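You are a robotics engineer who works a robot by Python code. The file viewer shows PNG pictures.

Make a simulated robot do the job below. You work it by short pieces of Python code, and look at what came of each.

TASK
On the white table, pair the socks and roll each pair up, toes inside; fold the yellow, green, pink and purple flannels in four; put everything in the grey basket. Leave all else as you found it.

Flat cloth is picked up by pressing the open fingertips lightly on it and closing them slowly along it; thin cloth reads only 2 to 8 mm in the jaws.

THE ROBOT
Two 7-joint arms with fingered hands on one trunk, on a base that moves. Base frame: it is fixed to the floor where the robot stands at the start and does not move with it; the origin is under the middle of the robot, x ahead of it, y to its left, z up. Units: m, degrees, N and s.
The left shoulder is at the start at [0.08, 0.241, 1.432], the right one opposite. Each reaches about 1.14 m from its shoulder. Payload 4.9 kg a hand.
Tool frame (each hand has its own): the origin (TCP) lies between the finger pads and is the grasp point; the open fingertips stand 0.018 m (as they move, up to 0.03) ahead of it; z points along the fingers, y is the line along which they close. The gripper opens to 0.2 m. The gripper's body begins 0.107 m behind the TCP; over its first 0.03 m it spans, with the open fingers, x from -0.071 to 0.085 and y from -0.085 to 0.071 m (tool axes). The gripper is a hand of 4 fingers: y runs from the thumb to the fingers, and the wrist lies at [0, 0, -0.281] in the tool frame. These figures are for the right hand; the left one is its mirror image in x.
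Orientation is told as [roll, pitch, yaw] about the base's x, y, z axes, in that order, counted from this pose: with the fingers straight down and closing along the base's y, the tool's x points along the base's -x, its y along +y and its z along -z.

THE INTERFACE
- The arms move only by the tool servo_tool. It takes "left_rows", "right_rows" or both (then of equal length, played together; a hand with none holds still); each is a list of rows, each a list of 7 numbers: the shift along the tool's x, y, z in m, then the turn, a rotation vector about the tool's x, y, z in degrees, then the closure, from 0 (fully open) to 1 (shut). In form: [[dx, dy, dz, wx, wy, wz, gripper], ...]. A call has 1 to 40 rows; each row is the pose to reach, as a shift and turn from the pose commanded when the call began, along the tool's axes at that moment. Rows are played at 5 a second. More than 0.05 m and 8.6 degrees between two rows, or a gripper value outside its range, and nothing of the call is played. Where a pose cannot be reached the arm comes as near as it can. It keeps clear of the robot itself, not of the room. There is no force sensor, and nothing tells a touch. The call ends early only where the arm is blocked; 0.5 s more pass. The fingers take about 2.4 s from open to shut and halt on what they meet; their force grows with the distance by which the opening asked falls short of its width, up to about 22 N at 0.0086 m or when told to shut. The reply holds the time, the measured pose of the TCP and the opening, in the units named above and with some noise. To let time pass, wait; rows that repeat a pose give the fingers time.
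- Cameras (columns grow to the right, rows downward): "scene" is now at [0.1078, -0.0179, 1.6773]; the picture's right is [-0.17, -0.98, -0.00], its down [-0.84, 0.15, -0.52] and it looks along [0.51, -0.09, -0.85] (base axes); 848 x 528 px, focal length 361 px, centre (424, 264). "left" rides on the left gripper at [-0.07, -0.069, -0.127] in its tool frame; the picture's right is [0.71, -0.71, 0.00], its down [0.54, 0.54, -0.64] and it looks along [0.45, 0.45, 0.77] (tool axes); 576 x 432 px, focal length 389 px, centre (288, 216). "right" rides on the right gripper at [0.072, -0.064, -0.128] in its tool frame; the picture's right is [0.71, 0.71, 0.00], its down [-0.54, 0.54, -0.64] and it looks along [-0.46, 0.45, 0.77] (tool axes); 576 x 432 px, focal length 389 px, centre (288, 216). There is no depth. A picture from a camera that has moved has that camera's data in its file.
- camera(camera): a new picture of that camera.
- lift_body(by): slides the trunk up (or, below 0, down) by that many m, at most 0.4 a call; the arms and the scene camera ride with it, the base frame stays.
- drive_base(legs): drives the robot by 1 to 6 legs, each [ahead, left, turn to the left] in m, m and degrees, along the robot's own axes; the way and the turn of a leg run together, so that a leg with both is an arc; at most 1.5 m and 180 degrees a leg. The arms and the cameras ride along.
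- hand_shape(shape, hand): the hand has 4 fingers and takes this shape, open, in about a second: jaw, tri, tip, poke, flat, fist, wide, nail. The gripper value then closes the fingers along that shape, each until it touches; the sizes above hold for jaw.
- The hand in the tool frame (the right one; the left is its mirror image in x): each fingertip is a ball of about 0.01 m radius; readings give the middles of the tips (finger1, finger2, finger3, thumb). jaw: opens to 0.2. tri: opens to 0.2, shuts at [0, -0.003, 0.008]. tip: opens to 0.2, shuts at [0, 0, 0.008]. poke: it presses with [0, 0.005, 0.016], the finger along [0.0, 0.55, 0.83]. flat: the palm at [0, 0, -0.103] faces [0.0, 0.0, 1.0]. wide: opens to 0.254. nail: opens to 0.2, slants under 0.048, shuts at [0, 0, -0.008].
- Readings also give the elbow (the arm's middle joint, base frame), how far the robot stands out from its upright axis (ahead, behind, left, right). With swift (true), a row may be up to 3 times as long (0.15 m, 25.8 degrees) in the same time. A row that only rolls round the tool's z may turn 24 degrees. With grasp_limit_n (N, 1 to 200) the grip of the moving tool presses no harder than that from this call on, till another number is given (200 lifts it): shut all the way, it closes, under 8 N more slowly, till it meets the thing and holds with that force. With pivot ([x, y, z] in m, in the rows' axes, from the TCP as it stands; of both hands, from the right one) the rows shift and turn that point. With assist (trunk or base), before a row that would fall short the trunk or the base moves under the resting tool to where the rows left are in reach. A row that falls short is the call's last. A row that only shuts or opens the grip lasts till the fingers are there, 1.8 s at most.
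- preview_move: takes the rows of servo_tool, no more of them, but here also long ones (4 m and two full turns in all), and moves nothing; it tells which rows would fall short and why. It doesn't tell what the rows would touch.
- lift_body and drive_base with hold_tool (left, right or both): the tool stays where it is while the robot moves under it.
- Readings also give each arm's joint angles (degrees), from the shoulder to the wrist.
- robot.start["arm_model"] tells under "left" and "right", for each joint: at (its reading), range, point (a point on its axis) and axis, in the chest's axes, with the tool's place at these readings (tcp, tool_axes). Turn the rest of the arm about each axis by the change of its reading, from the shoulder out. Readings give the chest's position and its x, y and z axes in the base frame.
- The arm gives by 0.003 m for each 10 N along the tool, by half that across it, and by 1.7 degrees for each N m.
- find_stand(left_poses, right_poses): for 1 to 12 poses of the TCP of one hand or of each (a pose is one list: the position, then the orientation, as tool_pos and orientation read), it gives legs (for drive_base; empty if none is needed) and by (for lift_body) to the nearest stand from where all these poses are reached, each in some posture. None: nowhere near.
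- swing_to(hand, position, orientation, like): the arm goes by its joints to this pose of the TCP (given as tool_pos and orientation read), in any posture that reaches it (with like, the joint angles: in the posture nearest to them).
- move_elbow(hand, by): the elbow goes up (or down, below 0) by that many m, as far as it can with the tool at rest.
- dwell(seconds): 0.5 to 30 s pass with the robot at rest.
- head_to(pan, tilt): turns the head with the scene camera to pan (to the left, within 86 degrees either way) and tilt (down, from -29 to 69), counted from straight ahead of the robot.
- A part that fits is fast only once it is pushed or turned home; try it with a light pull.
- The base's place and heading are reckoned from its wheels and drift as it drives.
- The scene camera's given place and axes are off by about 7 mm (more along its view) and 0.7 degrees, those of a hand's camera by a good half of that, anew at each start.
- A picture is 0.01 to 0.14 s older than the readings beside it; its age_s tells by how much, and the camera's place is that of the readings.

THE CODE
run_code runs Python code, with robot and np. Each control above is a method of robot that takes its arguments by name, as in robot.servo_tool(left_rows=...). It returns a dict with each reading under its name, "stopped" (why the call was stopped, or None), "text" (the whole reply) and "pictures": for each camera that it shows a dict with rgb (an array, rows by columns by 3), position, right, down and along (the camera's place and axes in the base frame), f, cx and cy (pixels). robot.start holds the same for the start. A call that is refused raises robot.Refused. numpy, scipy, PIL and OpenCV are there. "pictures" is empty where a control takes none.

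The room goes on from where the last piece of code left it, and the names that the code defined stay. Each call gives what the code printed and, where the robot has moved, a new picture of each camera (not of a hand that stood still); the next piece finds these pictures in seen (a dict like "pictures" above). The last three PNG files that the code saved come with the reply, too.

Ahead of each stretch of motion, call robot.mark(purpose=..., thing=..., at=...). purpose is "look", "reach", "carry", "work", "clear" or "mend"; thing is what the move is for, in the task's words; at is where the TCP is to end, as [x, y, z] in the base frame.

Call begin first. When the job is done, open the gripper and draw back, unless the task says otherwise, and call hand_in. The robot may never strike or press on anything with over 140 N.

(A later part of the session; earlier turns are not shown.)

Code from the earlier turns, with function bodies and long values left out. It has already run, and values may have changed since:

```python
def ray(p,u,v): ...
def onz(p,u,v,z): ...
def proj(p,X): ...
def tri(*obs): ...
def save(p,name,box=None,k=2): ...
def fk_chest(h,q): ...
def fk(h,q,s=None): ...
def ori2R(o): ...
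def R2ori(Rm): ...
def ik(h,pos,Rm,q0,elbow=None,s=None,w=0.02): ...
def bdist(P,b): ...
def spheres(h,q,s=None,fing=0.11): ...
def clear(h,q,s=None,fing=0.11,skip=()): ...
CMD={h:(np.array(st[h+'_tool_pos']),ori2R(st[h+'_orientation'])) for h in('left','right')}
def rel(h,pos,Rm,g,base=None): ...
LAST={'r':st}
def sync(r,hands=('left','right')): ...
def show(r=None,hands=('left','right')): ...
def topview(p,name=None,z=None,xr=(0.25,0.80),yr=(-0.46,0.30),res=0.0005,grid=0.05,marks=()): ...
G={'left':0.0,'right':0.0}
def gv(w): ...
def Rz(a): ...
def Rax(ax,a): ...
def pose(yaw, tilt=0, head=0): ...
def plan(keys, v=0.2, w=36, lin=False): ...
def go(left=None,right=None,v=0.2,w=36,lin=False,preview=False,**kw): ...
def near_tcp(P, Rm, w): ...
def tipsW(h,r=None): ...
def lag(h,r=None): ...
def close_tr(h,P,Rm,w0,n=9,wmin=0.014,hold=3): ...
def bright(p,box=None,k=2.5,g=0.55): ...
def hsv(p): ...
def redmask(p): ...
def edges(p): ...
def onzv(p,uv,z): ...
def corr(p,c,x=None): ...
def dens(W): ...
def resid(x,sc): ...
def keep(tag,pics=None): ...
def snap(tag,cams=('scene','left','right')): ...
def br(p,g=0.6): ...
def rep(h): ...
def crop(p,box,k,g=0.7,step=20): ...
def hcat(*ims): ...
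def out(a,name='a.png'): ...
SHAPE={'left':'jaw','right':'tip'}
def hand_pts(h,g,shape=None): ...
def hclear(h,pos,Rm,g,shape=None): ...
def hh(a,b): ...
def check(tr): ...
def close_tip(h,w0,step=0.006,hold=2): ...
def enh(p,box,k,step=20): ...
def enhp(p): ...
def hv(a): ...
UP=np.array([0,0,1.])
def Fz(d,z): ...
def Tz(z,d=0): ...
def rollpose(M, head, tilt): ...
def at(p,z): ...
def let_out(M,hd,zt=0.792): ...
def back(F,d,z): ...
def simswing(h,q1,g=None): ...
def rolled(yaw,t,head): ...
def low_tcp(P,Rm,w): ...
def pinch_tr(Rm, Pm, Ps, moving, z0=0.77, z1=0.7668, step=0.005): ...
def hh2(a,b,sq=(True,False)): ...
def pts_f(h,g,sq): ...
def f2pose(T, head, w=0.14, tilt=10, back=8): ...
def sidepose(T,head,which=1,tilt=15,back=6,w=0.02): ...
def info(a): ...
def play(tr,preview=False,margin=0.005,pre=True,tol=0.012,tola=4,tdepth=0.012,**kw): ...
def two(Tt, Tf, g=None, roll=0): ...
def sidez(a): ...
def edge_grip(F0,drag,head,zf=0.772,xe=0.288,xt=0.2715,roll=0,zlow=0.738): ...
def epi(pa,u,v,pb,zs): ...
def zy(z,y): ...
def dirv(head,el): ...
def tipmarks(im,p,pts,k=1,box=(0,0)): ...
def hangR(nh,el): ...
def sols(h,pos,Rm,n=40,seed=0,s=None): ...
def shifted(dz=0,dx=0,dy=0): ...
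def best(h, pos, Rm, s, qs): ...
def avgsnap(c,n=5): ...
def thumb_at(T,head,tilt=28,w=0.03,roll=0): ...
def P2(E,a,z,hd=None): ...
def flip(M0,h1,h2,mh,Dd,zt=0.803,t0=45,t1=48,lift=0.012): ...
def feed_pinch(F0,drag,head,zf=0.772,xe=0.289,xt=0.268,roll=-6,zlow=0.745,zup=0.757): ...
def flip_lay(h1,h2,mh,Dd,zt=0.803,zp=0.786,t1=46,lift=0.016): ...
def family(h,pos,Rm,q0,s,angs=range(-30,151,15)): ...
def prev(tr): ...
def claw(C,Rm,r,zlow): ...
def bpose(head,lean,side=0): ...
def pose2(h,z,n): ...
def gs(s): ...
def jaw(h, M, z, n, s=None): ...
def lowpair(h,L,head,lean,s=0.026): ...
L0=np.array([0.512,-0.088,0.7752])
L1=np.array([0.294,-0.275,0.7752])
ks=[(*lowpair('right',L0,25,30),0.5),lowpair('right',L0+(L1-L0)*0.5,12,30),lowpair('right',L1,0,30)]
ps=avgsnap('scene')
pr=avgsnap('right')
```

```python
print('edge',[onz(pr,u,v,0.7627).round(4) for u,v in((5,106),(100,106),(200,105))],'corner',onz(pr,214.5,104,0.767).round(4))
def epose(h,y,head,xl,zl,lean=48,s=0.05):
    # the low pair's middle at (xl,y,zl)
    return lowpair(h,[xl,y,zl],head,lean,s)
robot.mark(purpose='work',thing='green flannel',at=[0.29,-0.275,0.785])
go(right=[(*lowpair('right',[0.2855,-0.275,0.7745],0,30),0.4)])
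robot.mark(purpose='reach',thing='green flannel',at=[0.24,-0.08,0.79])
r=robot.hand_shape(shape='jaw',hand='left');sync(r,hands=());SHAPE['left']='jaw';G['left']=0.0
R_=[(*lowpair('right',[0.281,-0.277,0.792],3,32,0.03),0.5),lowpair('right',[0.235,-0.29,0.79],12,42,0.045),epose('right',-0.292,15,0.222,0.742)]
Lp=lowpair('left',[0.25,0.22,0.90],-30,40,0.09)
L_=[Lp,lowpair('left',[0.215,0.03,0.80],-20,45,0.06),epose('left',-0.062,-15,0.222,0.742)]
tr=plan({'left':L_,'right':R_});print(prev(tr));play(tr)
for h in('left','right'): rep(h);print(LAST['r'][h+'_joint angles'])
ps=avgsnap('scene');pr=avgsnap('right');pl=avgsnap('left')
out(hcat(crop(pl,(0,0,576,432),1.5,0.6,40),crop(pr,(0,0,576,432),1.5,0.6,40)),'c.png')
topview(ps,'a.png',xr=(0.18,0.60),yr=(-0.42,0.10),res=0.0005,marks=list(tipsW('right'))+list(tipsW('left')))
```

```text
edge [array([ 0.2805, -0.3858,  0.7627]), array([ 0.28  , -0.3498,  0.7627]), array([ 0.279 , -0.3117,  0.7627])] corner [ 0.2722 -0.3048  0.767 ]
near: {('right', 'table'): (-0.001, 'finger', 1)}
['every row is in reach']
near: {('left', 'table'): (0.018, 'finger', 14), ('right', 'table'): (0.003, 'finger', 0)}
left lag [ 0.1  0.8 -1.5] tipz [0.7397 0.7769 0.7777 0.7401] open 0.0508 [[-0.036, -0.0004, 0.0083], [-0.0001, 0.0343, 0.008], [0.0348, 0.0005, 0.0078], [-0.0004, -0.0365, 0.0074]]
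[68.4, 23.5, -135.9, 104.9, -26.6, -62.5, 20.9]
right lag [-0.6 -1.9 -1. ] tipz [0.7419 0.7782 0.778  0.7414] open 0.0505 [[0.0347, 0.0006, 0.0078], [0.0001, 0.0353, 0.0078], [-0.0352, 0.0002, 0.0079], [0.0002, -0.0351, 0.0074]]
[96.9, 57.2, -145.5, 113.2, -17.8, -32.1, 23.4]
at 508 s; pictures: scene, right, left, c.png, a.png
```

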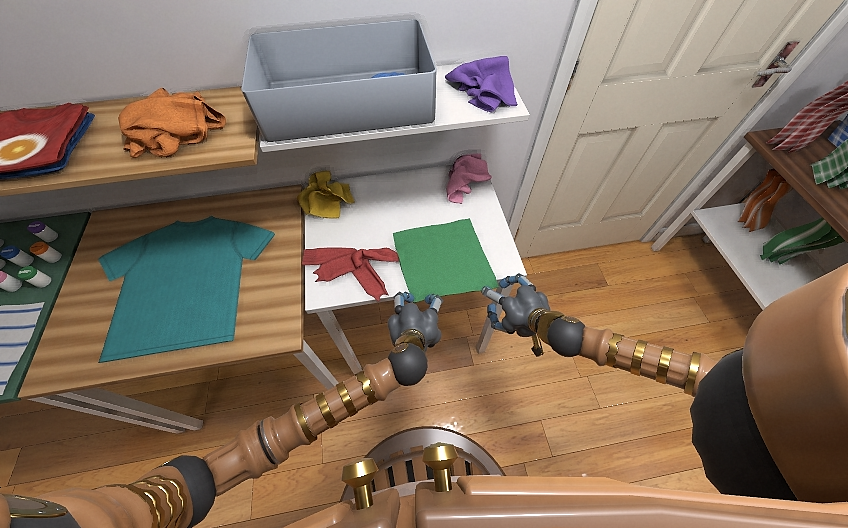

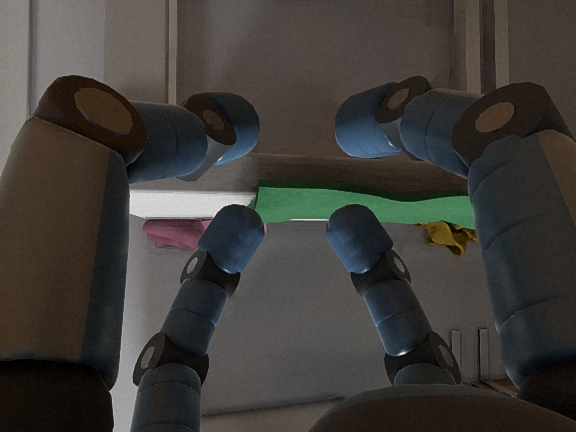

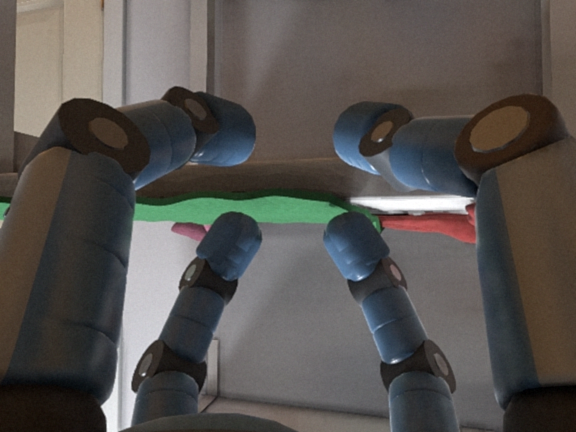

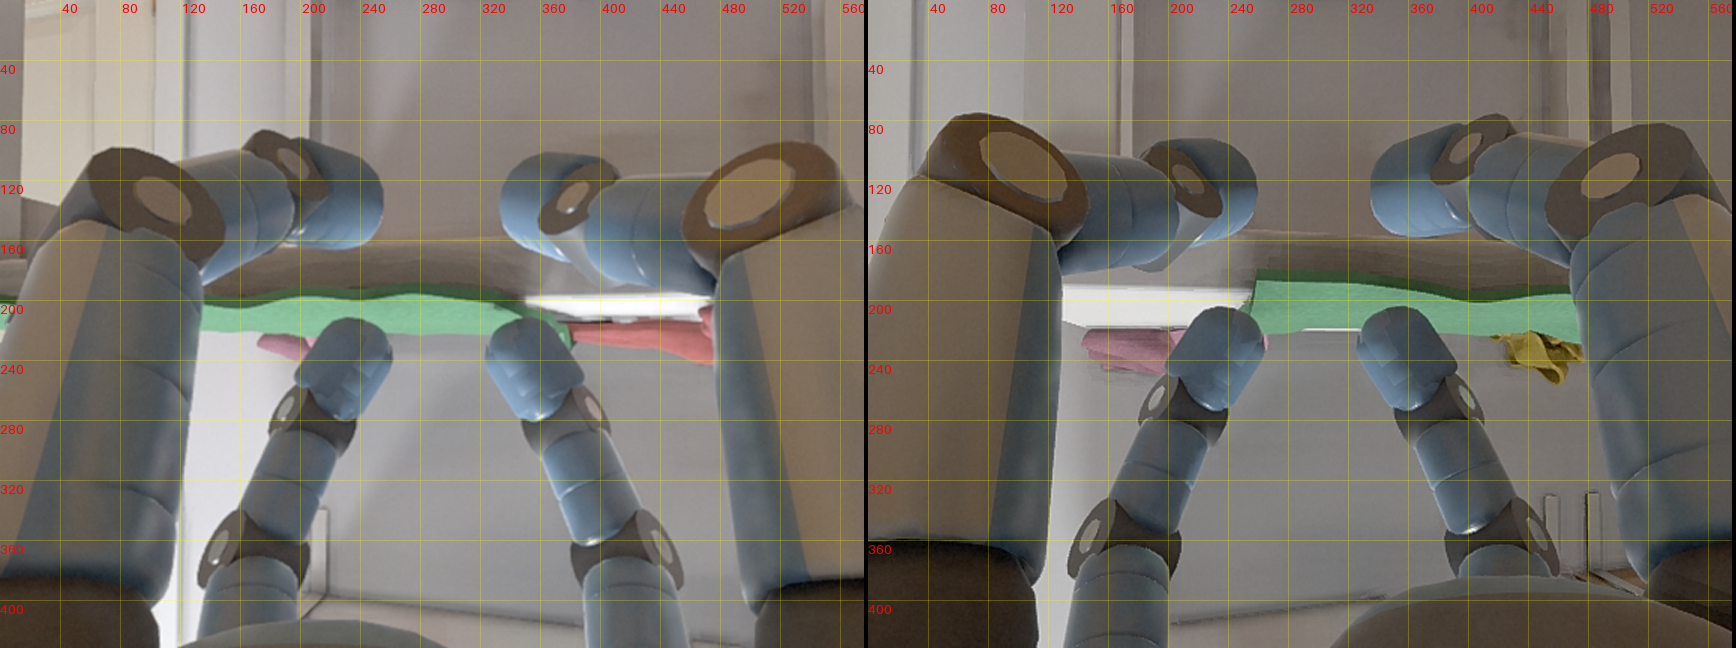

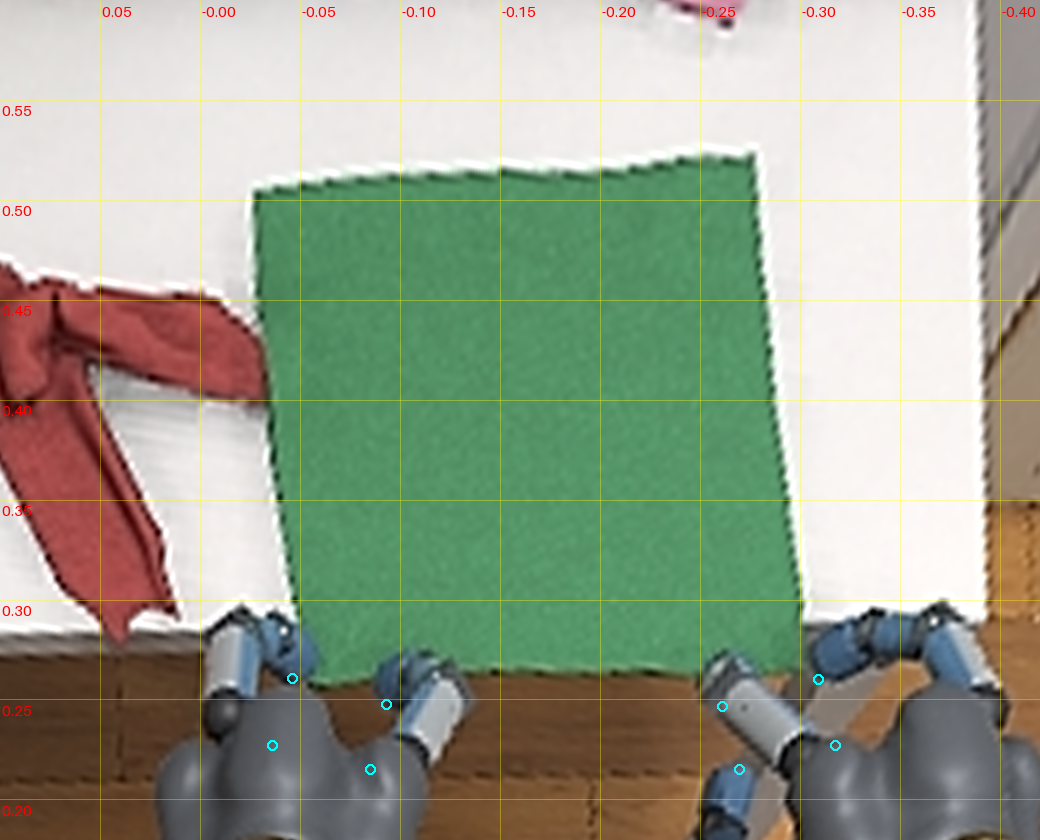

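```python
def take(h,y,head,xe=0.283,lean=48):
    return [(*epose(h,y,head,xe-0.022,0.7465,lean,0.046),0.6),(*epose(h,y,head,xe-0.0155,0.7565,lean,0.027),0.5),(*epose(h,y,head,xe-0.0145,0.7585,lean,0.023)[:2],1.0,0.6),(None,None,1.0,0.4)]
R_=take('right',-0.284,12);L_=take('left',-0.079,-12)
robot.mark(purpose='reach',thing='green flannel',at=R_[2][0].tolist())
tr=plan({'left':L_,'right':R_});play(tr)
for h in('left','right'): rep(h);print(tipsW(h).round(4))
ps=avgsnap('scene');pr=avgsnap('right');pl=avgsnap('left')
out(hcat(bright(pl,None,1.5,0.6),bright(pr,None,1.5,0.6)),'c.png')
```

```text
near: {('left', 'table'): (-0.002, 'finger', 8), ('right', 'table'): (-0.002, 'finger', 8)}
left lag [-1.  -1.1 -1.4] tipz [0.7593 0.7745 0.7748 0.7587] open 0.0281 [[-0.0133, -0.0023, 0.0022], [0.0016, 0.013, 0.0032], [0.0111, 0.0026, 0.0021], [-0.0006, -0.0151, 0.0031]]
[[ 0.2641 -0.0873  0.7593]
 [ 0.2788 -0.0908  0.7745]
 [ 0.2805 -0.0768  0.7748]
 [ 0.2686 -0.0698  0.7587]]
right lag [-0.4  0.5 -0.3] tipz [0.7615 0.7759 0.7758 0.7608] open 0.0281 [[0.0122, -0.0021, 0.0017], [-0.0003, 0.013, 0.0018], [-0.0108, 0.0008, 0.0006], [0.0002, -0.0144, 0.0025]]
[[ 0.2651 -0.2769  0.7615]
 [ 0.2776 -0.2723  0.7759]
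 [ 0.2793 -0.2884  0.7758]
 [ 0.2691 -0.2936  0.7608]]
at 511 s; pictures: scene, right, left, c.png
```

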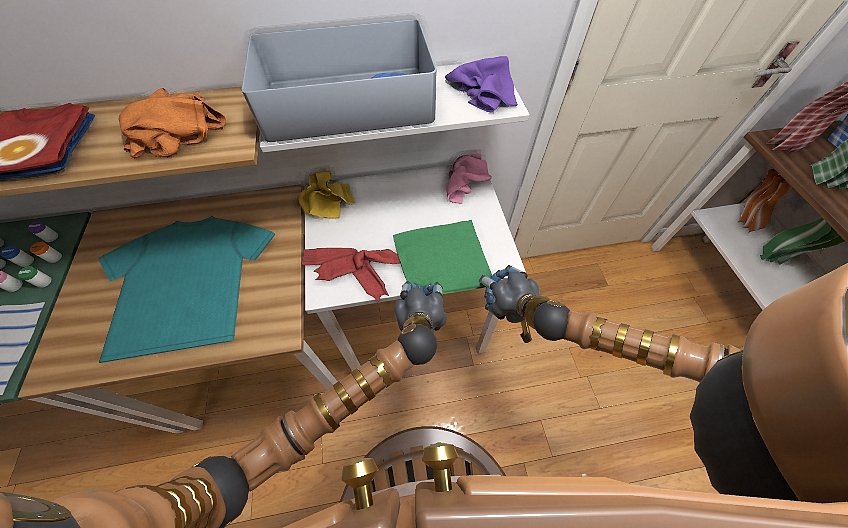

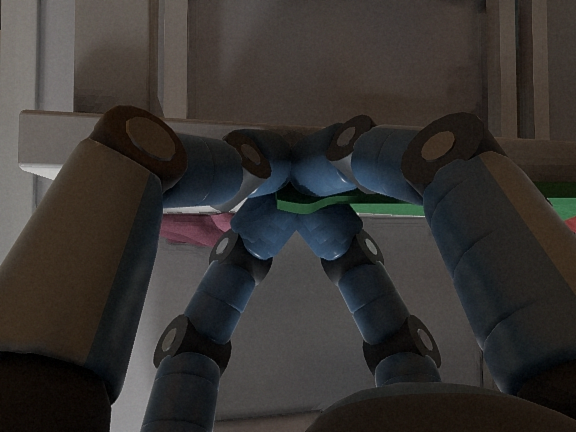

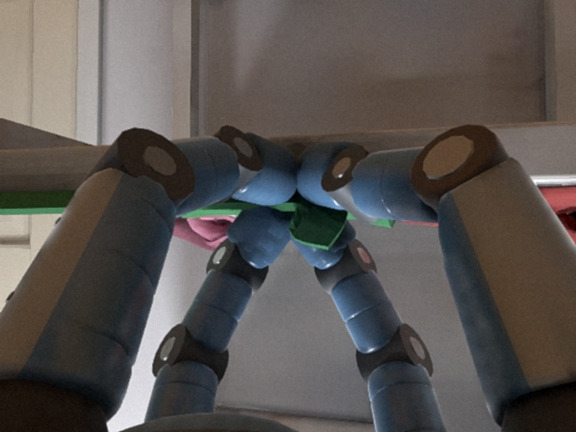

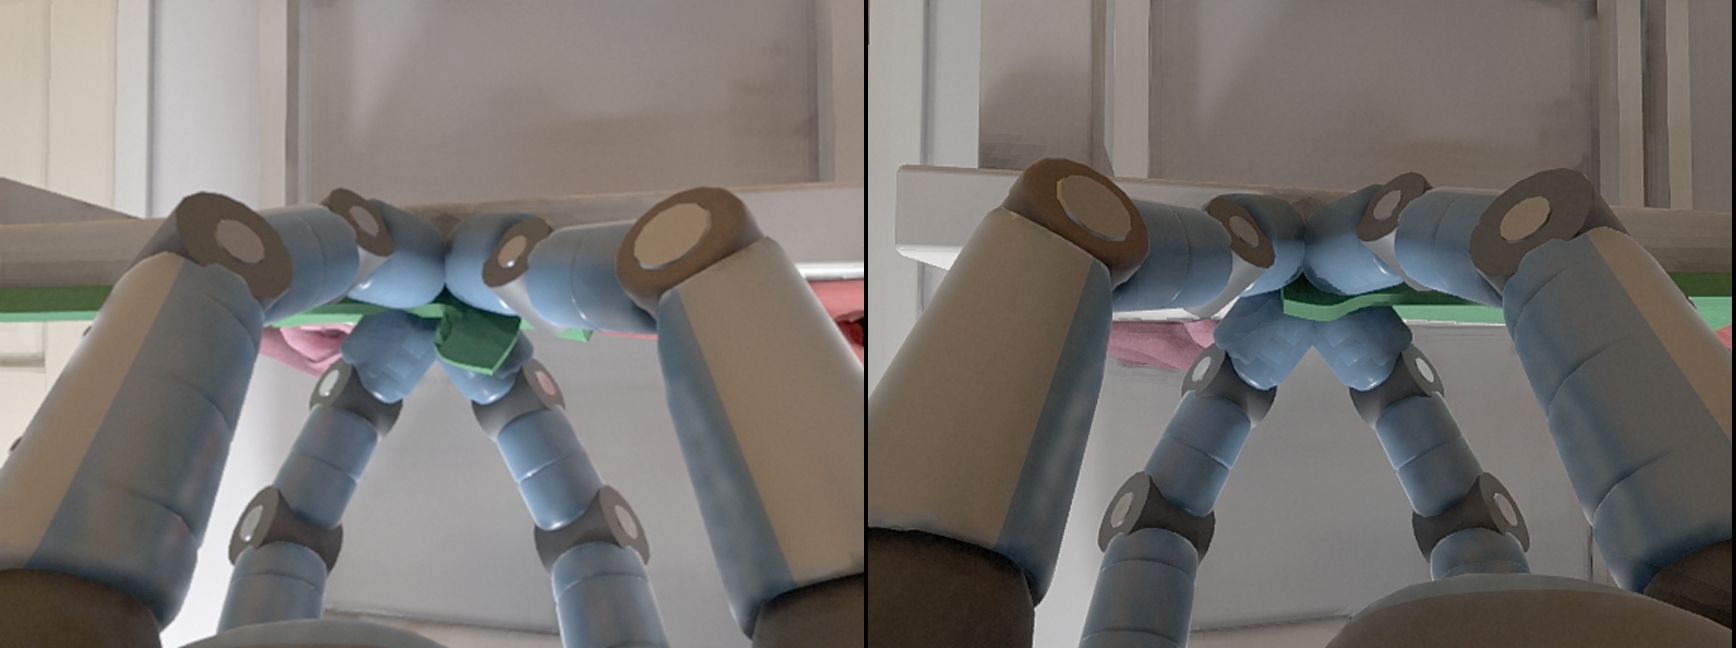

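```python
def tab(h,p,uv):
    T=tipsW(h);M=T.mean(0);Rm=CMD[h][1];n=(T[1]+T[2]-T[0]-T[3]);n/=np.linalg.norm(n);lat=np.cross(n,Rm[:,2])
    res=[]
    for u,v in uv:
        o,d=ray(p,u,v);X=o+d*((M-o)@n)/(d@n);res.append(((X-M)@np.array([-Rm[:,2],lat]).T).round(3).tolist())
    return M.round(4),res
print(tab('right',pr,[(278,208),(305,211),(345,199)]))
print(tab('left',pl,[(331,247),(293,237),(346,212),(292,205)]))
topview(ps,'a.png',xr=(0.18,0.60),yr=(-0.42,0.10),res=0.0005,marks=list(tipsW('right'))+list(tipsW('left')))
out(hcat(bright(pl,(220,150,400,290),4.5,0.5),bright(pr,(220,130,400,270),4.5,0.5)),'c.png')
```

```text
(array([ 0.2728, -0.2828,  0.7685]), [[0.009, -0.009], [0.013, 0.002], [0.008, 0.018]])
(array([ 0.273 , -0.0811,  0.7668]), [[0.031, 0.014], [0.027, 0.0], [0.01, 0.022], [0.008, -0.0]])
at 511 s; pictures: a.png, c.png
```

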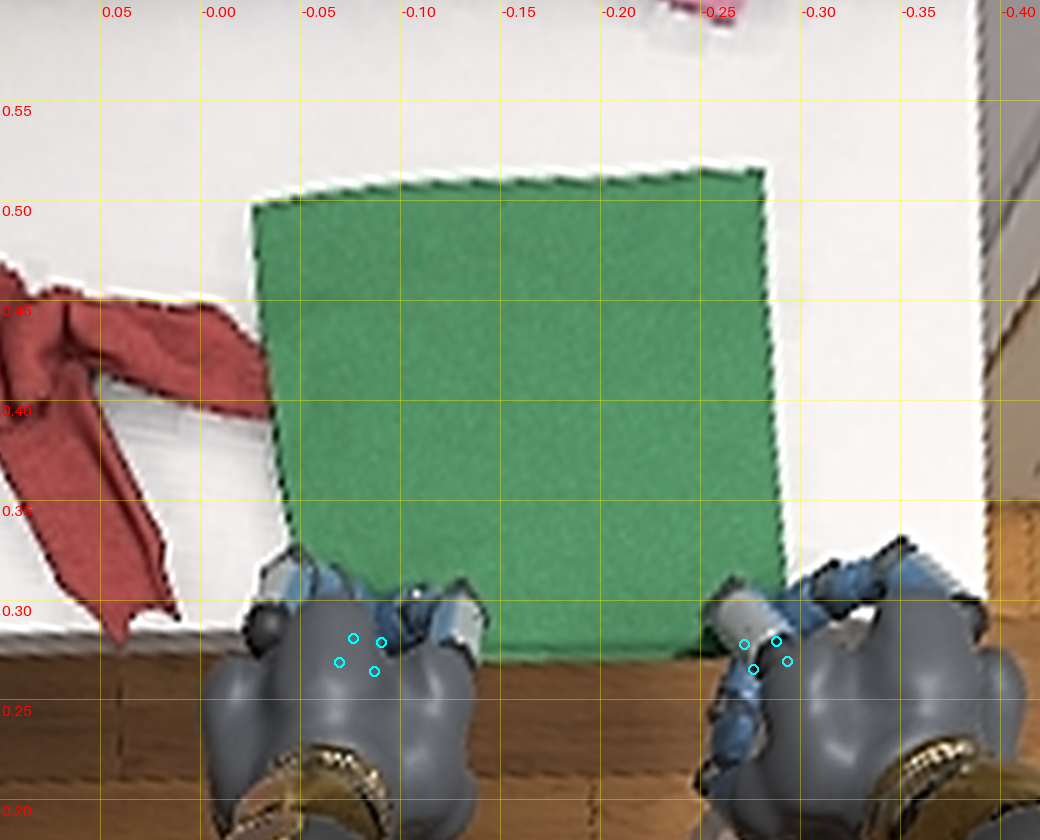

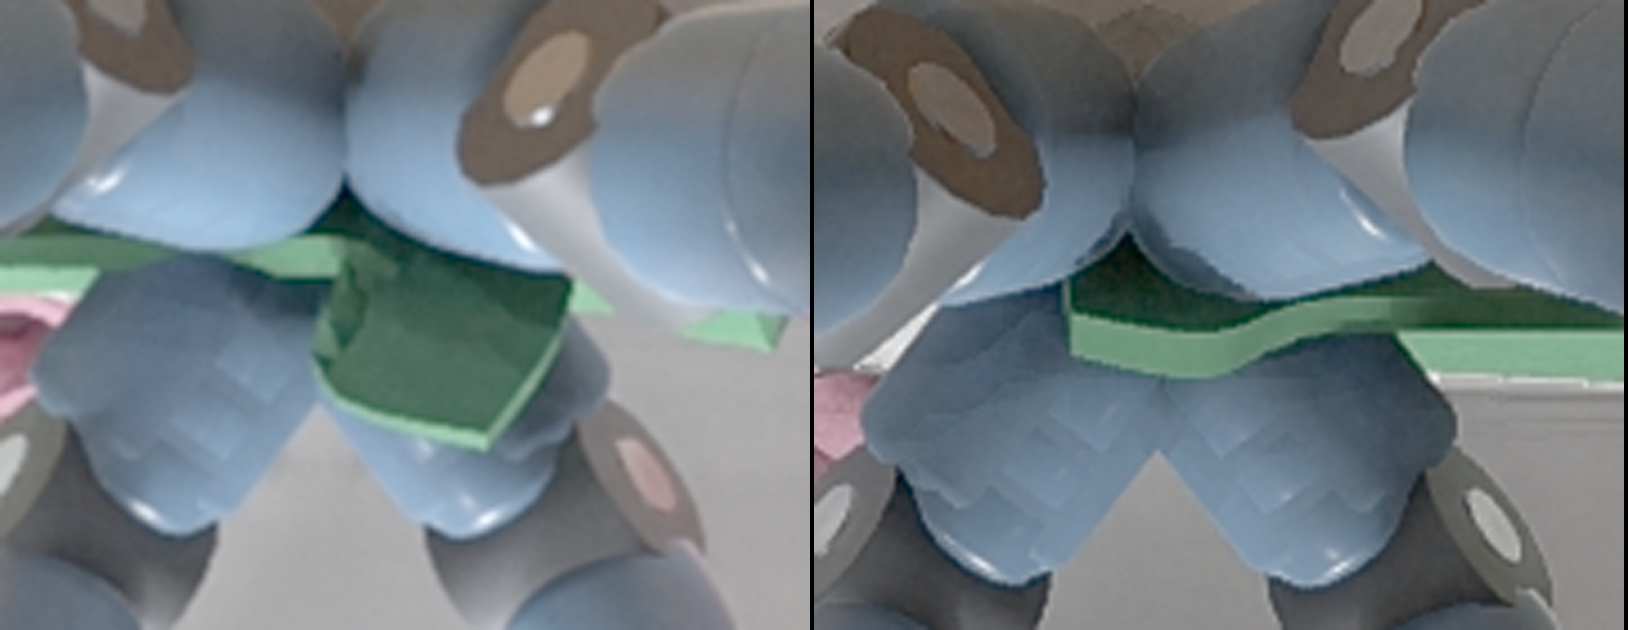

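```python
RG={h:CMD[h][1].copy() for h in('left','right')};LEAN0=48
def hp(h,M,lean,yaw=0):
    Rm=Rax(UP,yaw)@Rax([0,-1,0],lean-LEAN0)@RG[h];return (np.array(M,float)-0.002*Rm[:,2],Rm,1.0)
R_=[hp('right',[0.262,-0.295,0.79],42),hp('right',[0.235,-0.385,0.80],34),hp('right',[0.172,-0.406,0.795],28)]
L_=[hp('left',[0.265,-0.088,0.79],42),hp('left',[0.243,-0.173,0.80],34),hp('left',[0.184,-0.192,0.795],28)]
def arc(h,x0,x1,y0,y1,l0=28,l1=-10,zt=0.855,z1=0.787):
    return [hp(h,[x0+(x1-x0)*a,y0+(y1-y0)*a,z],l0+(l1-l0)*b) for a,z,b in((0.2,0.795+(zt-0.795)*0.75,0.3),(0.5,zt,0.6),(0.82,z1+(zt-z1)*0.65,0.9),(1,z1,1))]
Rf=arc('right',0.172,0.394,-0.406,-0.406);Lf=arc('left',0.184,0.385,-0.192,-0.192)
tr=plan({'left':L_+Lf,'right':R_+Rf},v=0.12);print(prev(tr),check(tr))
robot.mark(purpose='work',thing='green flannel',at=R_[-1][0].tolist())
go(left=L_,right=R_,v=0.1)
for h in('left','right'): rep(h);print(LAST['r'][h+'_joint angles'])
ps=avgsnap('scene')
topview(ps,'a.png',xr=(0.12,0.60),yr=(-0.50,0.25),res=0.0007,marks=list(tipsW('right'))+list(tipsW('left')))
```

```text
['every row is in reach'] {('left', 'table'): (0.006, 'finger', 0), ('right', 'table'): (0.007, 'finger', 0)}
near: {('left', 'table'): (0.006, 'finger', 0), ('right', 'table'): (0.007, 'finger', 0)}
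left lag [-1.6 -1.7 -1.8] tipz [0.7875 0.7967 0.797  0.7868] open 0.0248 [[-0.0141, -0.0016, 0.0032], [0.0016, 0.0124, 0.0041], [0.0111, 0.0029, 0.0027], [0.0005, -0.0131, 0.0037]]
[60.6, -4.4, -113.5, 101.5, -19.6, -78.6, -4.1]
right lag [ 0.1  1.7 -0.8] tipz [0.7888 0.7987 0.7971 0.7869] open 0.0251 [[0.0125, -0.0021, 0.0033], [-0.0008, 0.0133, 0.0032], [-0.0098, 0.0017, 0.0026], [-0.0003, -0.014, 0.0042]]
[87.6, 80.4, -145.4, 119.4, 14.0, -30.6, 22.6]
at 514 s; pictures: scene, right, left, a.png
```

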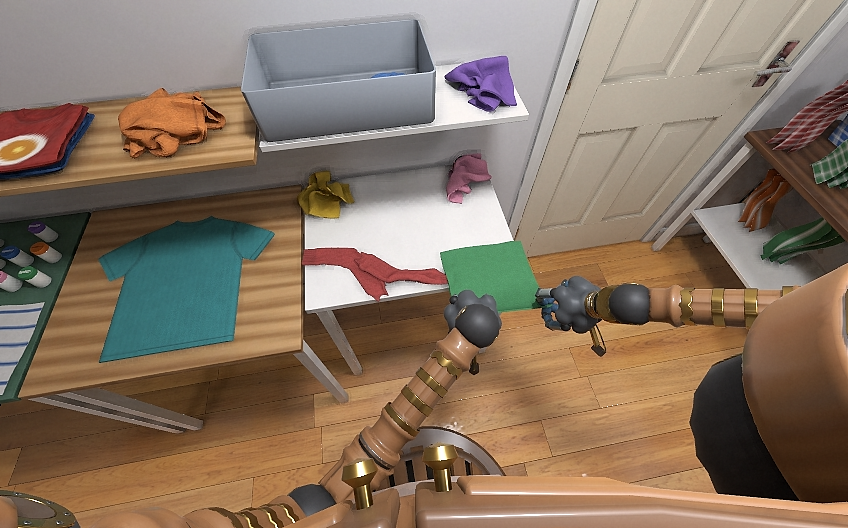

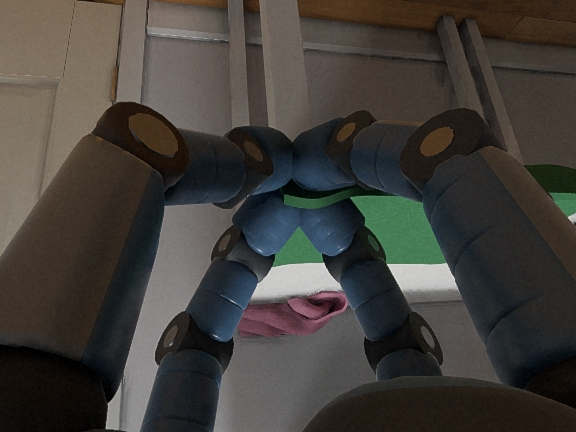

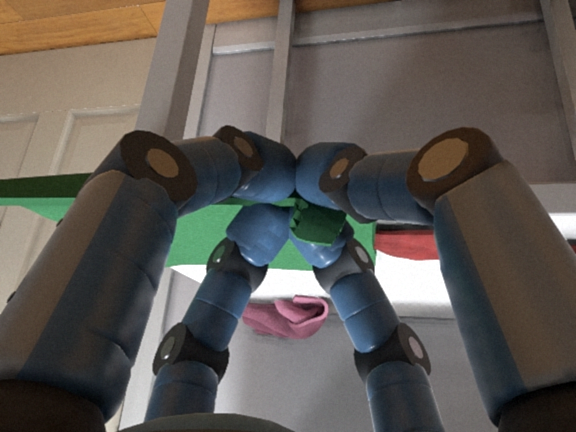

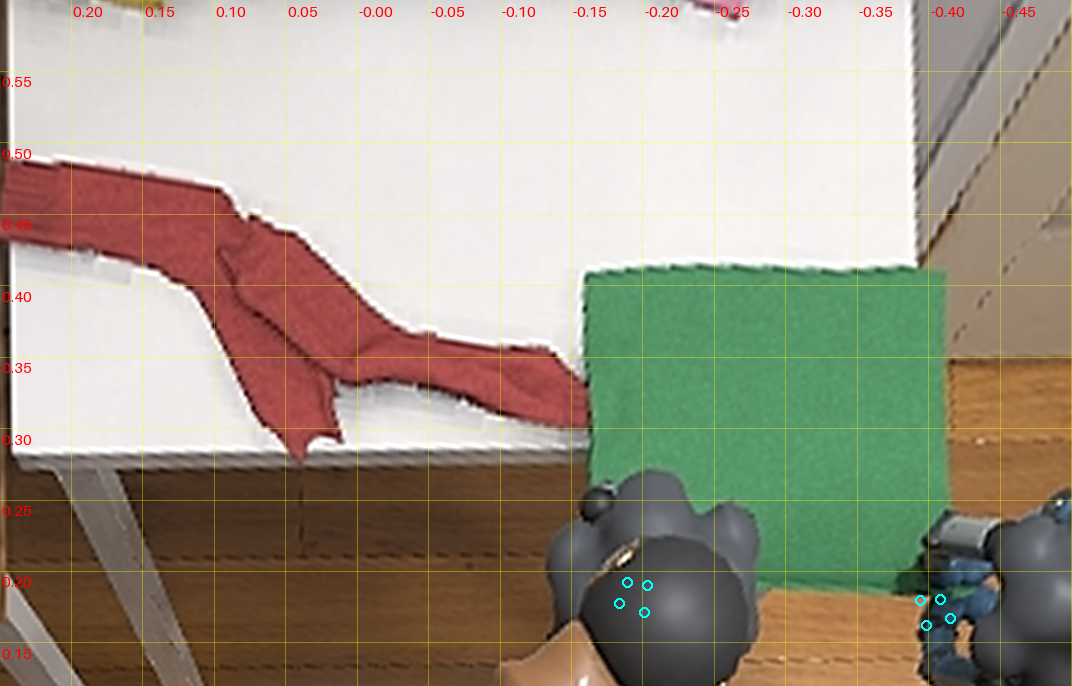

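```python
Rf=arc('right',0.172,0.390,-0.406,-0.407);Lf=arc('left',0.184,0.384,-0.192,-0.190)
robot.mark(purpose='work',thing='green flannel',at=Rf[-1][0].tolist())
go(left=Lf,right=Rf,v=0.12)
for h in('left','right'): rep(h);print(LAST['r'][h+'_joint angles'])
ps=avgsnap('scene');pr=avgsnap('right');pl=avgsnap('left')
topview(ps,'a.png',xr=(0.22,0.52),yr=(-0.48,-0.08),res=0.0004,marks=list(tipsW('right'))+list(tipsW('left')))
out(hcat(bright(pl,None,1.5,0.6),bright(pr,None,1.5,0.6)),'c.png')
```

```text
near: {('left', 'table'): (0.006, 'finger', 12), ('right', 'table'): (0.009, 'finger', 12)}
left hand would fall short: row 9, 10, 11, 12, 13 (row 9: joint 1 at its end (1 is at the shoulder); short by 0.004 m and 1.0 degrees; another posture of the arm reaches the last pose; with assist the robot looks for a place from which the rows are in reach)
left fingertips at the last pose, as now bent (base frame): [[0.371, -0.196, 0.787], [0.392, -0.199, 0.783], [0.393, -0.185, 0.781], [0.374, -0.178, 0.783]]
right fingertips at the last pose, as now bent (base frame): [[0.379, -0.401, 0.788], [0.398, -0.397, 0.785], [0.399, -0.411, 0.784], [0.381, -0.418, 0.784]]
Traceback (most recent call last):
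  File "code209", line 3, in <module>
    go(left=Lf,right=Rf,v=0.12)
    ~~^^^^^^^^^^^^^^^^^^^^^^^^^
  File "code10", line 63, in go
    return play(tr,preview,**kw)
  File "code123", line 9, in play
    if 'fall short' in t: print(t);raise RuntimeError('would fall short, not played')
                                   ^^^^^^^^^^^^^^^^^^^^^^^^^^^^^^^^^^^^^^^^^^^^^^^^^^
RuntimeError: would fall short, not played
at 514 s; pictures: scene
```

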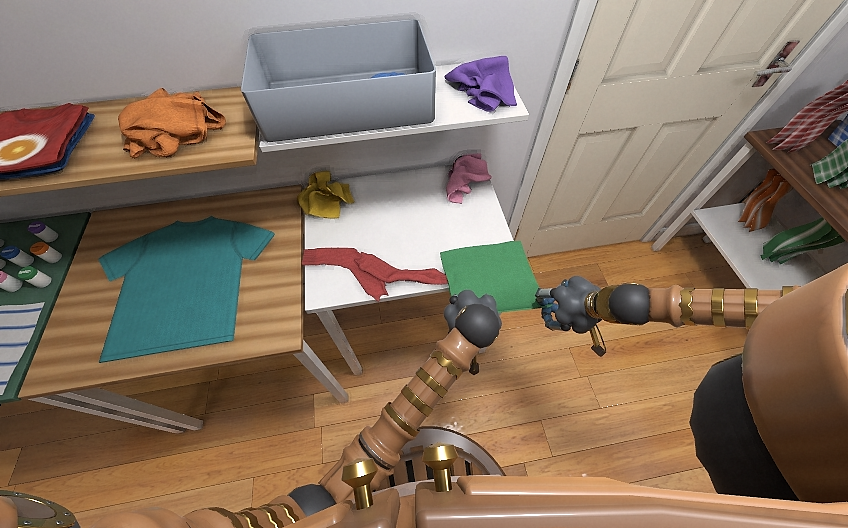

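```python
s=LAST['r'];print(s['left_elbow'])
for x in family('left',*CMD['left'],np.array(s['left_joint angles']),s,range(0,121,15)): print(x)
```

```text
[-0.201, 0.178, 0.988]
(0, [93, -3, -147, 101, -18, -80, -2], [-0.19, 0.18, 0.99])
(15, [93, -3, -147, 101, -18, -80, -2], [-0.19, 0.18, 0.99])
(30, [93, -3, -147, 101, -18, -80, -2], [-0.19, 0.18, 0.99])
(45, [93, -3, -147, 101, -18, -80, -2], [-0.19, 0.18, 0.99])
(60, [93, -3, -147, 101, -18, -80, -2], [-0.19, 0.18, 0.99])
(75, [93, -3, -147, 101, -18, -80, -2], [-0.19, 0.18, 0.99])
(90, [93, -3, -147, 101, -18, -80, -2], [-0.19, 0.18, 0.99])
(105, [93, -3, -147, 101, -18, -80, -2], [-0.19, 0.18, 0.99])
(120, [93, -3, -147, 101, -18, -80, -2], [-0.19, 0.18, 0.99])
at 514 s; pictures: none, as the robot has not moved
```

```python
q0=np.array(s['left_joint angles'])
def selfmotion(h,q0,pos,Rm,step=8,n=12,sign=1,s=None):
    s=s or LAST['r'];res=[];q=q0.copy();prevv=None
    for i in range(n):
        t,R_,pts,axs=fk(h,q,s);J=np.vstack([np.cross(axs,t-pts).T,axs.T]);v=np.linalg.svd(J)[2][-1]
        if prevv is None: v*=np.sign(v[0])*sign
        elif v@prevv<0: v=-v
        prevv=v;q,e,ea,el=ik(h,pos,Rm,q+v*step,s=s);res.append((q.round(0),el.round(2),round(e,4)))
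    return res
for x in selfmotion('left',q0,*CMD['left'],step=12,n=12,sign=-1): print(x)
for v in (0.12,0.06):
  for l1 in (-10,0):
    Lf=arc('left',0.184,0.384,-0.192,-0.190,l1=l1)
    print(v,l1,prev(plan({'left':Lf},v=v)))
```

```text
(array([  56.,   -8., -105.,  101.,  -22.,  -78.,   -8.]), array([-0.22,  0.16,  0.99]), np.float64(0.0))
(array([ 51., -12., -97., 101., -24., -76., -12.]), array([-0.24,  0.14,  1.  ]), np.float64(0.0))
(array([ 50., -18., -90., 101., -27., -73., -18.]), array([-0.27,  0.11,  1.01]), np.float64(0.0))
(array([ 51., -25., -85., 101., -30., -70., -25.]), array([-0.29,  0.07,  1.02]), np.float64(0.0))
(array([ 53., -32., -80., 101., -34., -66., -32.]), array([-0.32,  0.03,  1.05]), np.float64(0.0))
(array([ 55., -38., -76., 101., -36., -61., -38.]), array([-0.33, -0.  ,  1.08]), np.float64(0.0))
(array([ 58., -45., -72., 101., -38., -57., -45.]), array([-0.34, -0.04,  1.11]), np.float64(0.0))
(array([ 61., -52., -68., 101., -40., -52., -53.]), array([-0.34, -0.08,  1.14]), np.float64(0.0))
(array([ 65., -58., -64., 101., -41., -47., -60.]), array([-0.33, -0.11,  1.18]), np.float64(0.0))
(array([ 68., -64., -59., 101., -41., -43., -67.]), array([-0.32, -0.14,  1.21]), np.float64(0.0))
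(array([ 70., -66., -57., 101., -40., -41., -71.]), array([-0.31, -0.15,  1.23]), np.float64(0.0))
(array([ 70., -66., -57., 101., -40., -41., -71.]), array([-0.31, -0.15,  1.23]), np.float64(0.0))
0.12 -10 ['left hand would fall short: row 9, 10, 11, 12 (row 9: joint  ... (row 9: joint 1 at its end (1 is at the shoulder); short by 0.02 m and 4.0 degrees; another posture of the arm']
0.12 0 ['left hand would fall short: row 10, 11, 12 (row 10: joint 1  ... (row 10: joint 1 at its end (1 is at the shoulder); short by 0.012 m and 1.0 degrees; another posture of the a']
0.06 -10 ['left hand would fall short: row 17, 18, 19, 20, 21, 22, 23 ( ... (row 17: joint 1 at its end (1 is at the shoulder); short by 0.01 m and 2.0 degrees; another posture of the ar']
0.06 0 ['left hand would fall short: row 19, 20, 21, 22, 23 (row 19:  ... (row 19: joint 1 at its end (1 is at the shoulder); short by 0.004 m and 0.0 degrees; another posture of the a']
at 514 s; pictures: scene
```

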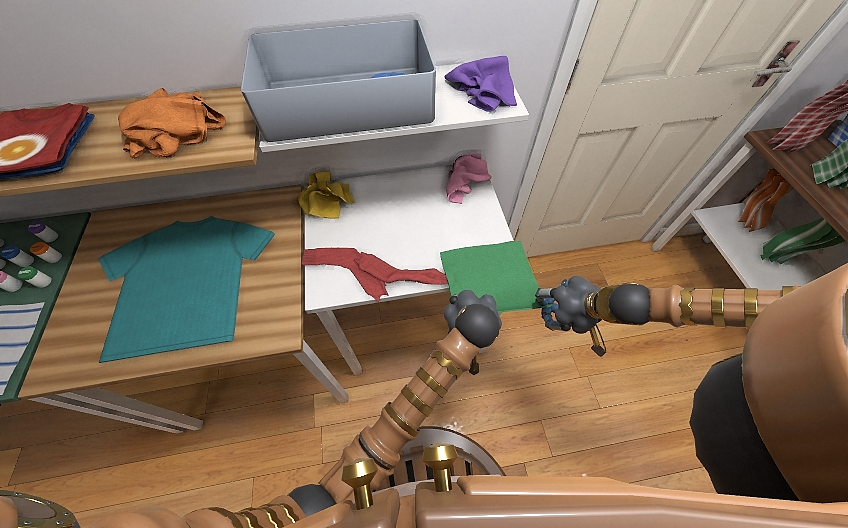

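```python
S_=sols('left',*CMD['left'],n=60)
seen_=[]
for m,q,el in S_:
    if any(np.abs(q-x).max()<12 for x in seen_): continue
    seen_.append(q);print(round(m),q.round(0),el.round(2),simswing('left',q)[:2])
Lf=arc('left',0.184,0.384,-0.192,-0.190)
print('end');seen_=[]
for m,q,el in sols('left',*Lf[-1][:2],n=40):
    if any(np.abs(q-x).max()<15 for x in seen_): continue
    seen_.append(q);print(round(m),q.round(0),el.round(2))
```

```text
43 [ 50. -20. -89. 101. -28. -72. -20.] [-0.28  0.1   1.01] (np.float64(0.019), np.float64(0.797))
38 [  54.   -9. -102.  101.  -22.  -77.   -9.] [-0.23  0.15  0.99] (np.float64(0.003), np.float64(0.797))
35 [-71.   3.  16. 101. -17. -80.  -1.] [-0.18  0.19  0.99] (np.float64(0.045), np.float64(0.771))
35 [-58.   3.   2. 101. -17. -80.  -0.] [-0.18  0.19  0.99] (np.float64(0.042), np.float64(0.771))
34 [-16.   3. -42. 101. -16. -81.   2.] [-0.16  0.2   0.99] (np.float64(0.034), np.float64(0.775))
34 [ -1.   5. -58. 101. -14. -81.   4.] [-0.15  0.21  0.99] (np.float64(0.033), np.float64(0.776))
33 [  12.   43. -107.  101.   12.  -82.   45.] [0.08 0.26 1.1 ] (np.float64(0.076), np.float64(0.744))
33 [ 14.   9. -77. 101. -11. -82.   9.] [-0.13  0.22  0.99] (np.float64(0.035), np.float64(0.774))
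29 [   2.   60. -118.  101.   24.  -76.   65.] [0.17 0.22 1.19] (np.float64(0.1), np.float64(0.726))
28 [ 55. -38. -76. 101. -36. -62. -38.] [-0.33  0.    1.07] (np.float64(0.051), np.float64(0.797))
21 [  -5.   70. -126.  101.   30.  -70.   77.] [0.2  0.18 1.26] (np.float64(0.121), np.float64(0.713))
16 [ 52. -29. -82. 101. 148.  67. 151.] [-0.31  0.05  1.04] (np.float64(0.365), np.float64(0.797))
16 [ 61. -50. -68. 101. -40. -53. -51.] [-0.34 -0.07  1.14] (np.float64(0.077), np.float64(0.797))
13 [  -3.   68. -124.  101. -151.   71. -106.] [0.19 0.19 1.24] (np.float64(0.304), np.float64(0.744))
12 [-95.   3.  41. 101. -18. -80.  -2.] [-0.19  0.18  0.99] (np.float64(0.049), np.float64(0.771))
10 [ -14.   81. -137.  101.   36.  -61.   91.] [0.2  0.11 1.33] (np.float64(0.156), np.float64(0.693))
6 [-101.   77.  132.  101.  -36.  -32.  -91.] [-0.26 -0.19  1.3 ] (np.float64(0.837), np.float64(0.791))
3 [ 68. -63. -60. 101. 139.  43. 114.] [-0.32 -0.13  1.21] (np.float64(0.374), np.float64(0.797))
2 [ 69. -64. -59. 101. -41. -42. -68.] [-0.32 -0.14  1.22] (np.float64(0.105), np.float64(0.797))
0 [-107.   70.  126.  101.  -39.  -37.  -78.] [-0.3  -0.16  1.26] (np.float64(0.76), np.float64(0.791))
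0 [-107.   70.  126.  101.  141.   37.  103.] [-0.3  -0.16  1.26] (np.float64(0.902), np.float64(0.788))
0 [-88.  89. 147. 101. 164.  23.  51.] [-0.17 -0.2   1.39] (np.float64(1.073), np.float64(0.784))
0 [-107.    4.   54.  101.  -19.  -79.   -4.] [-0.2   0.18  0.99] (np.float64(0.052), np.float64(0.772))
end
35 [-51.  66. 103.  37. -74. -73. -47.] [ 0.08 -0.05  1.25]
35 [-51.  61.  87.  37. -58. -79. -45.] [ 0.07 -0.04  1.22]
35 [-11.  64. -94.  37.  92. -67.  -6.] [0.17 0.13 1.23]
35 [-12.  56. -71.  37.  69. -75.  -7.] [0.15 0.12 1.2 ]
35 [-51.  59.  80.  37. 128.  80. 137.] [ 0.07 -0.03  1.21]
30 [-22.  47. -28.  37.  34. -85. -15.] [0.11 0.09 1.16]
28 [-29.  46.  -7.  37.  18. -87. -21.] [0.09 0.07 1.15]
27 [-40.  47.  27.  37.  -7. -88. -29.] [0.07 0.03 1.16]
23 [-48.  73. 124.  37.  84.  66. 132.] [ 0.1  -0.05  1.28]
7 [ -21.   48.  -31.   37. -144.   84.  165.] [0.11 0.1  1.16]
4 [ -28.   46.   -9.   37. -160.   87.  160.] [0.09 0.07 1.15]
0 [ -42.   79.  147.   38. -121.  -58.  -45.] [ 0.13 -0.03  1.31]
0 [-42.  79. 147.  37.  59.  58. 135.] [ 0.13 -0.03  1.31]
0 [ -13.   55.  -67.   37. -114.   76.  172.] [0.15 0.12 1.19]
at 514 s; pictures: none, as the robot has not moved
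```

```python
def sidelean(k,a):
    Rm=Rax([-1,0,0],a)@k[1];return (k[0],Rm,*k[2:])
for sl in ([10,10,8,5],[16,14,10,5],[22,18,10,5],[16,10,4,0]):
    Lf=[sidelean(k,a) for k,a in zip(arc('left',0.184,0.384,-0.192,-0.190),sl)]
    print(sl,Lf[0][1][:,2].round(2),prev(plan({'left':Lf},v=0.12)))
```

```text
[10, 10, 8, 5] [ 0.27 -0.32 -0.91] ['left hand would fall short: row 9, 10, 11, 12 (row 9: joint  ... (row 9: joint 1 at its end (1 is at the shoulder); short by 0.021 m and 4.0 degrees; another posture of the ar']
[16, 14, 10, 5] [ 0.27 -0.41 -0.87] ['left hand would fall short: row 9, 10, 11, 12 (row 9: joint  ... (row 9: joint 1 at its end (1 is at the shoulder); short by 0.021 m and 4.0 degrees; another posture of the ar']
[22, 18, 10, 5] [ 0.27 -0.5  -0.82] ['left hand would fall short: row 10, 11, 12, 13 (row 10: join ... (row 10: joint 1 at its end (1 is at the shoulder); short by 0.021 m and 4.0 degrees; another posture of the a']
[16, 10, 4, 0] [ 0.27 -0.41 -0.87] ['left hand would fall short: row 9, 10, 11, 12 (row 9: joint  ... (row 9: joint 1 at its end (1 is at the shoulder); short by 0.02 m and 4.0 degrees; another posture of the arm']
at 514 s; pictures: scene
```

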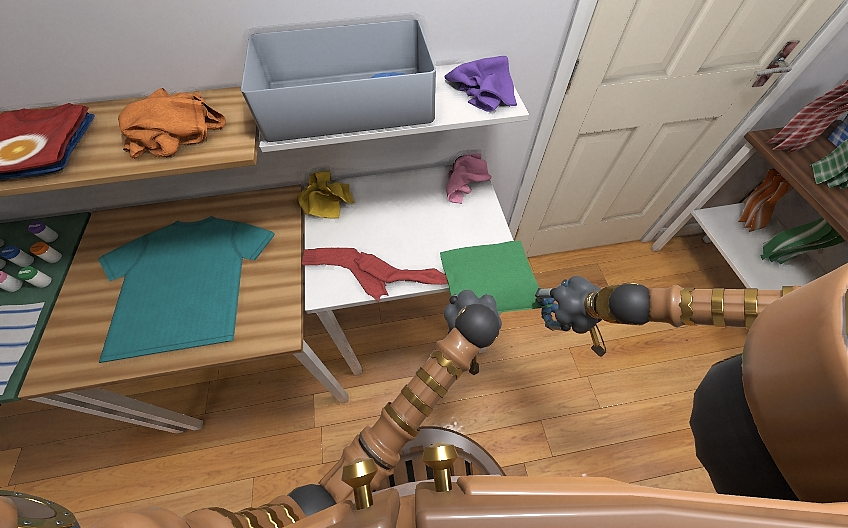

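```python
for z in(0.2,0.4,0.75): print(z,onz(ps,695,212,z).round(2),onz(ps,745,138,z).round(2),onz(ps,655,250,0).round(2))
print(LAST['r']['stands out'],LAST['r']['right_elbow'])
keepCMD={h:CMD[h] for h in CMD}
robot.mark(purpose='work',thing='green flannel',at=CMD['right'][0].tolist())
r=robot.drive_base(legs=[[0,-0.15,0]],hold_tool='both');sync(r)
print(r['stopped'],r['robot x, y, heading'],r['chest position'])
for h in('left','right'): print(h,((CMD[h][0]-keepCMD[h][0])*1000).round(1),r[h+'_joint angles'],r[h+'_opening'])
ps=avgsnap('scene')
topview(ps,'a.png',xr=(0.12,0.80),yr=(-0.50,0.28),res=0.0007,marks=list(tipsW('right'))+list(tipsW('left')))
```

```text
0.2 [ 0.8  -1.61  0.2 ] [ 1.29 -2.23  0.2 ] [ 0.72 -1.46  0.  ]
0.4 [ 0.67 -1.4   0.4 ] [ 1.09 -1.93  0.4 ] [ 0.72 -1.46  0.  ]
0.75 [ 0.44 -1.02  0.75] [ 0.74 -1.41  0.75] [ 0.72 -1.46  0.  ]
[0.51, 0.3, 0.34, 0.76] [-0.1639, -0.675, 1.324]
None [-0.2886, -0.1529, -0.0] [-0.2845, -0.1525, 1.4323]
left [-1.4 -3.4 -1.4] [66.8, 25.1, -129.2, 116.1, -2.2, -79.9, 12.9] 0.0248
right [-1.1 -0.4 -0.3] [81.9, 67.1, -143.5, 126.0, 8.9, -51.1, 25.8] 0.0251
at 517 s; pictures: scene, a.png
```

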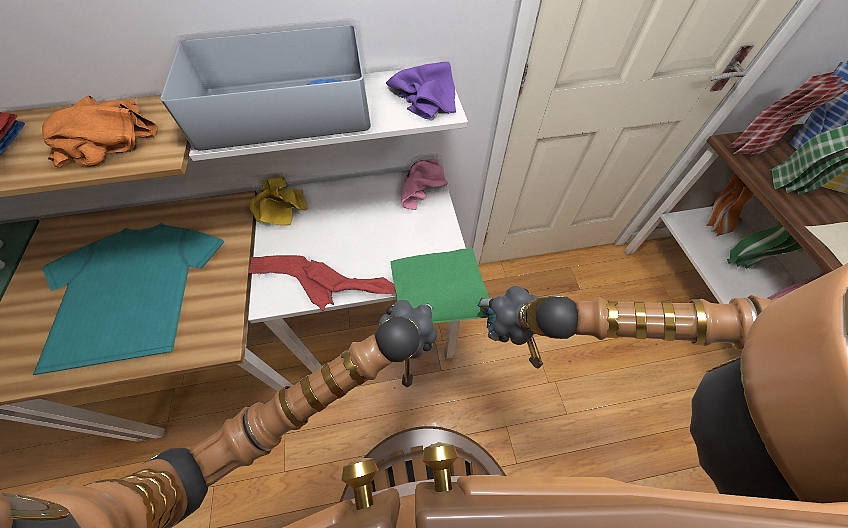

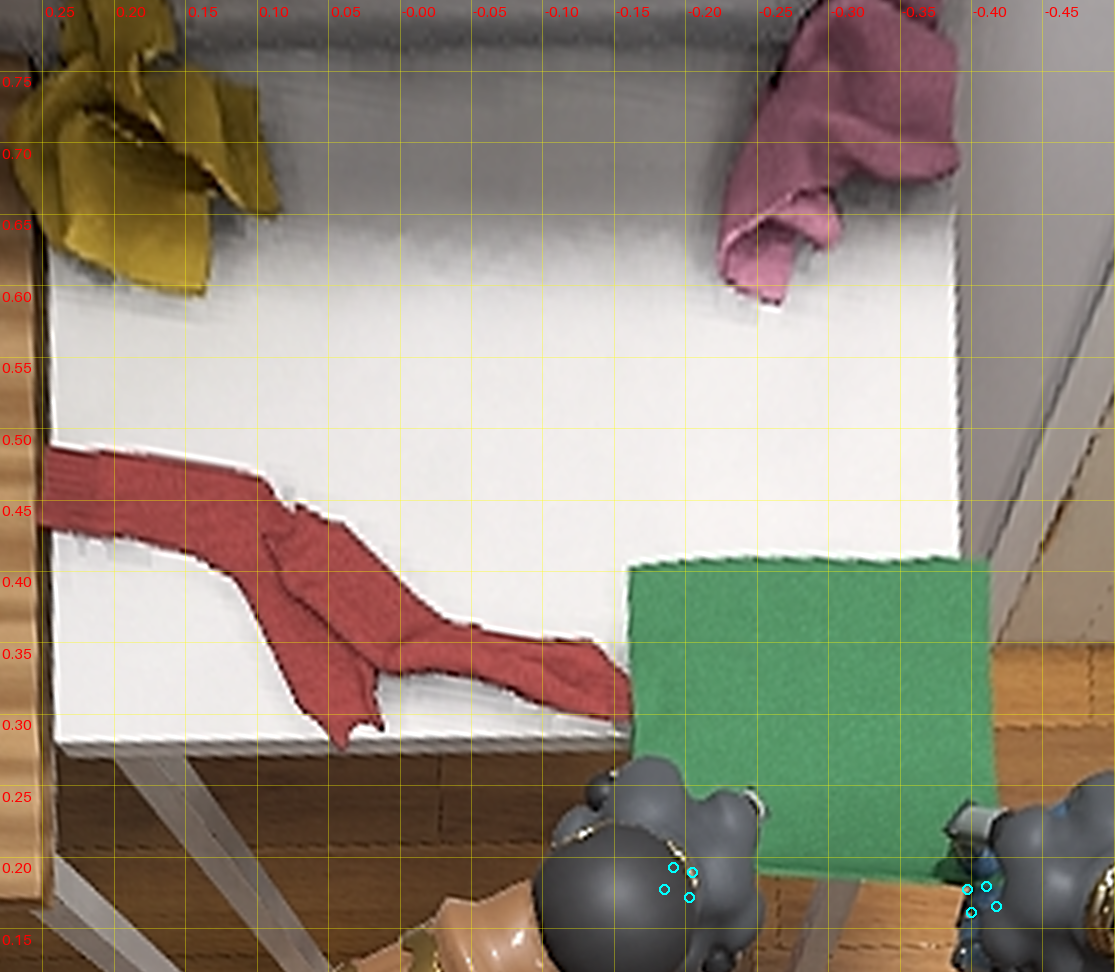

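```python
Rf=arc('right',0.172,0.387,-0.406,-0.407);Lf=arc('left',0.184,0.377,-0.193,-0.191)
robot.mark(purpose='work',thing='green flannel',at=Rf[-1][0].tolist())
go(left=Lf,right=Rf,v=0.12)
for h in('left','right'): rep(h);print(LAST['r'][h+'_joint angles'])
ps=avgsnap('scene');pr=avgsnap('right');pl=avgsnap('left')
topview(ps,'a.png',xr=(0.22,0.52),yr=(-0.48,-0.08),res=0.0004,marks=list(tipsW('right'))+list(tipsW('left')))
out(hcat(bright(pl,None,1.5,0.6),bright(pr,None,1.5,0.6)),'c.png')
```

```text
near: {('left', 'table'): (0.006, 'finger', 12), ('right', 'table'): (0.009, 'finger', 12)}
left lag [ 0.8 -2.1  0.5] tipz [0.7885 0.7864 0.7838 0.7847] open 0.0244 [[-0.014, -0.0027, 0.0043], [0.0008, 0.0123, 0.0031], [0.0111, 0.0017, 0.0031], [0.0005, -0.0146, 0.0045]]
[10.0, 40.1, -58.8, 65.9, 47.0, -91.2, -11.0]
right lag [-0.4  2.5 -0.1] tipz [0.7886 0.787  0.7839 0.7844] open 0.0248 [[0.0123, -0.0029, 0.0032], [0.0005, 0.0132, 0.0022], [-0.0098, 0.0017, 0.0026], [-0.0003, -0.014, 0.0042]]
[40.3, 74.0, -119.1, 73.3, 96.9, -61.2, -20.8]
at 521 s; pictures: scene, right, left, a.png, c.png
```

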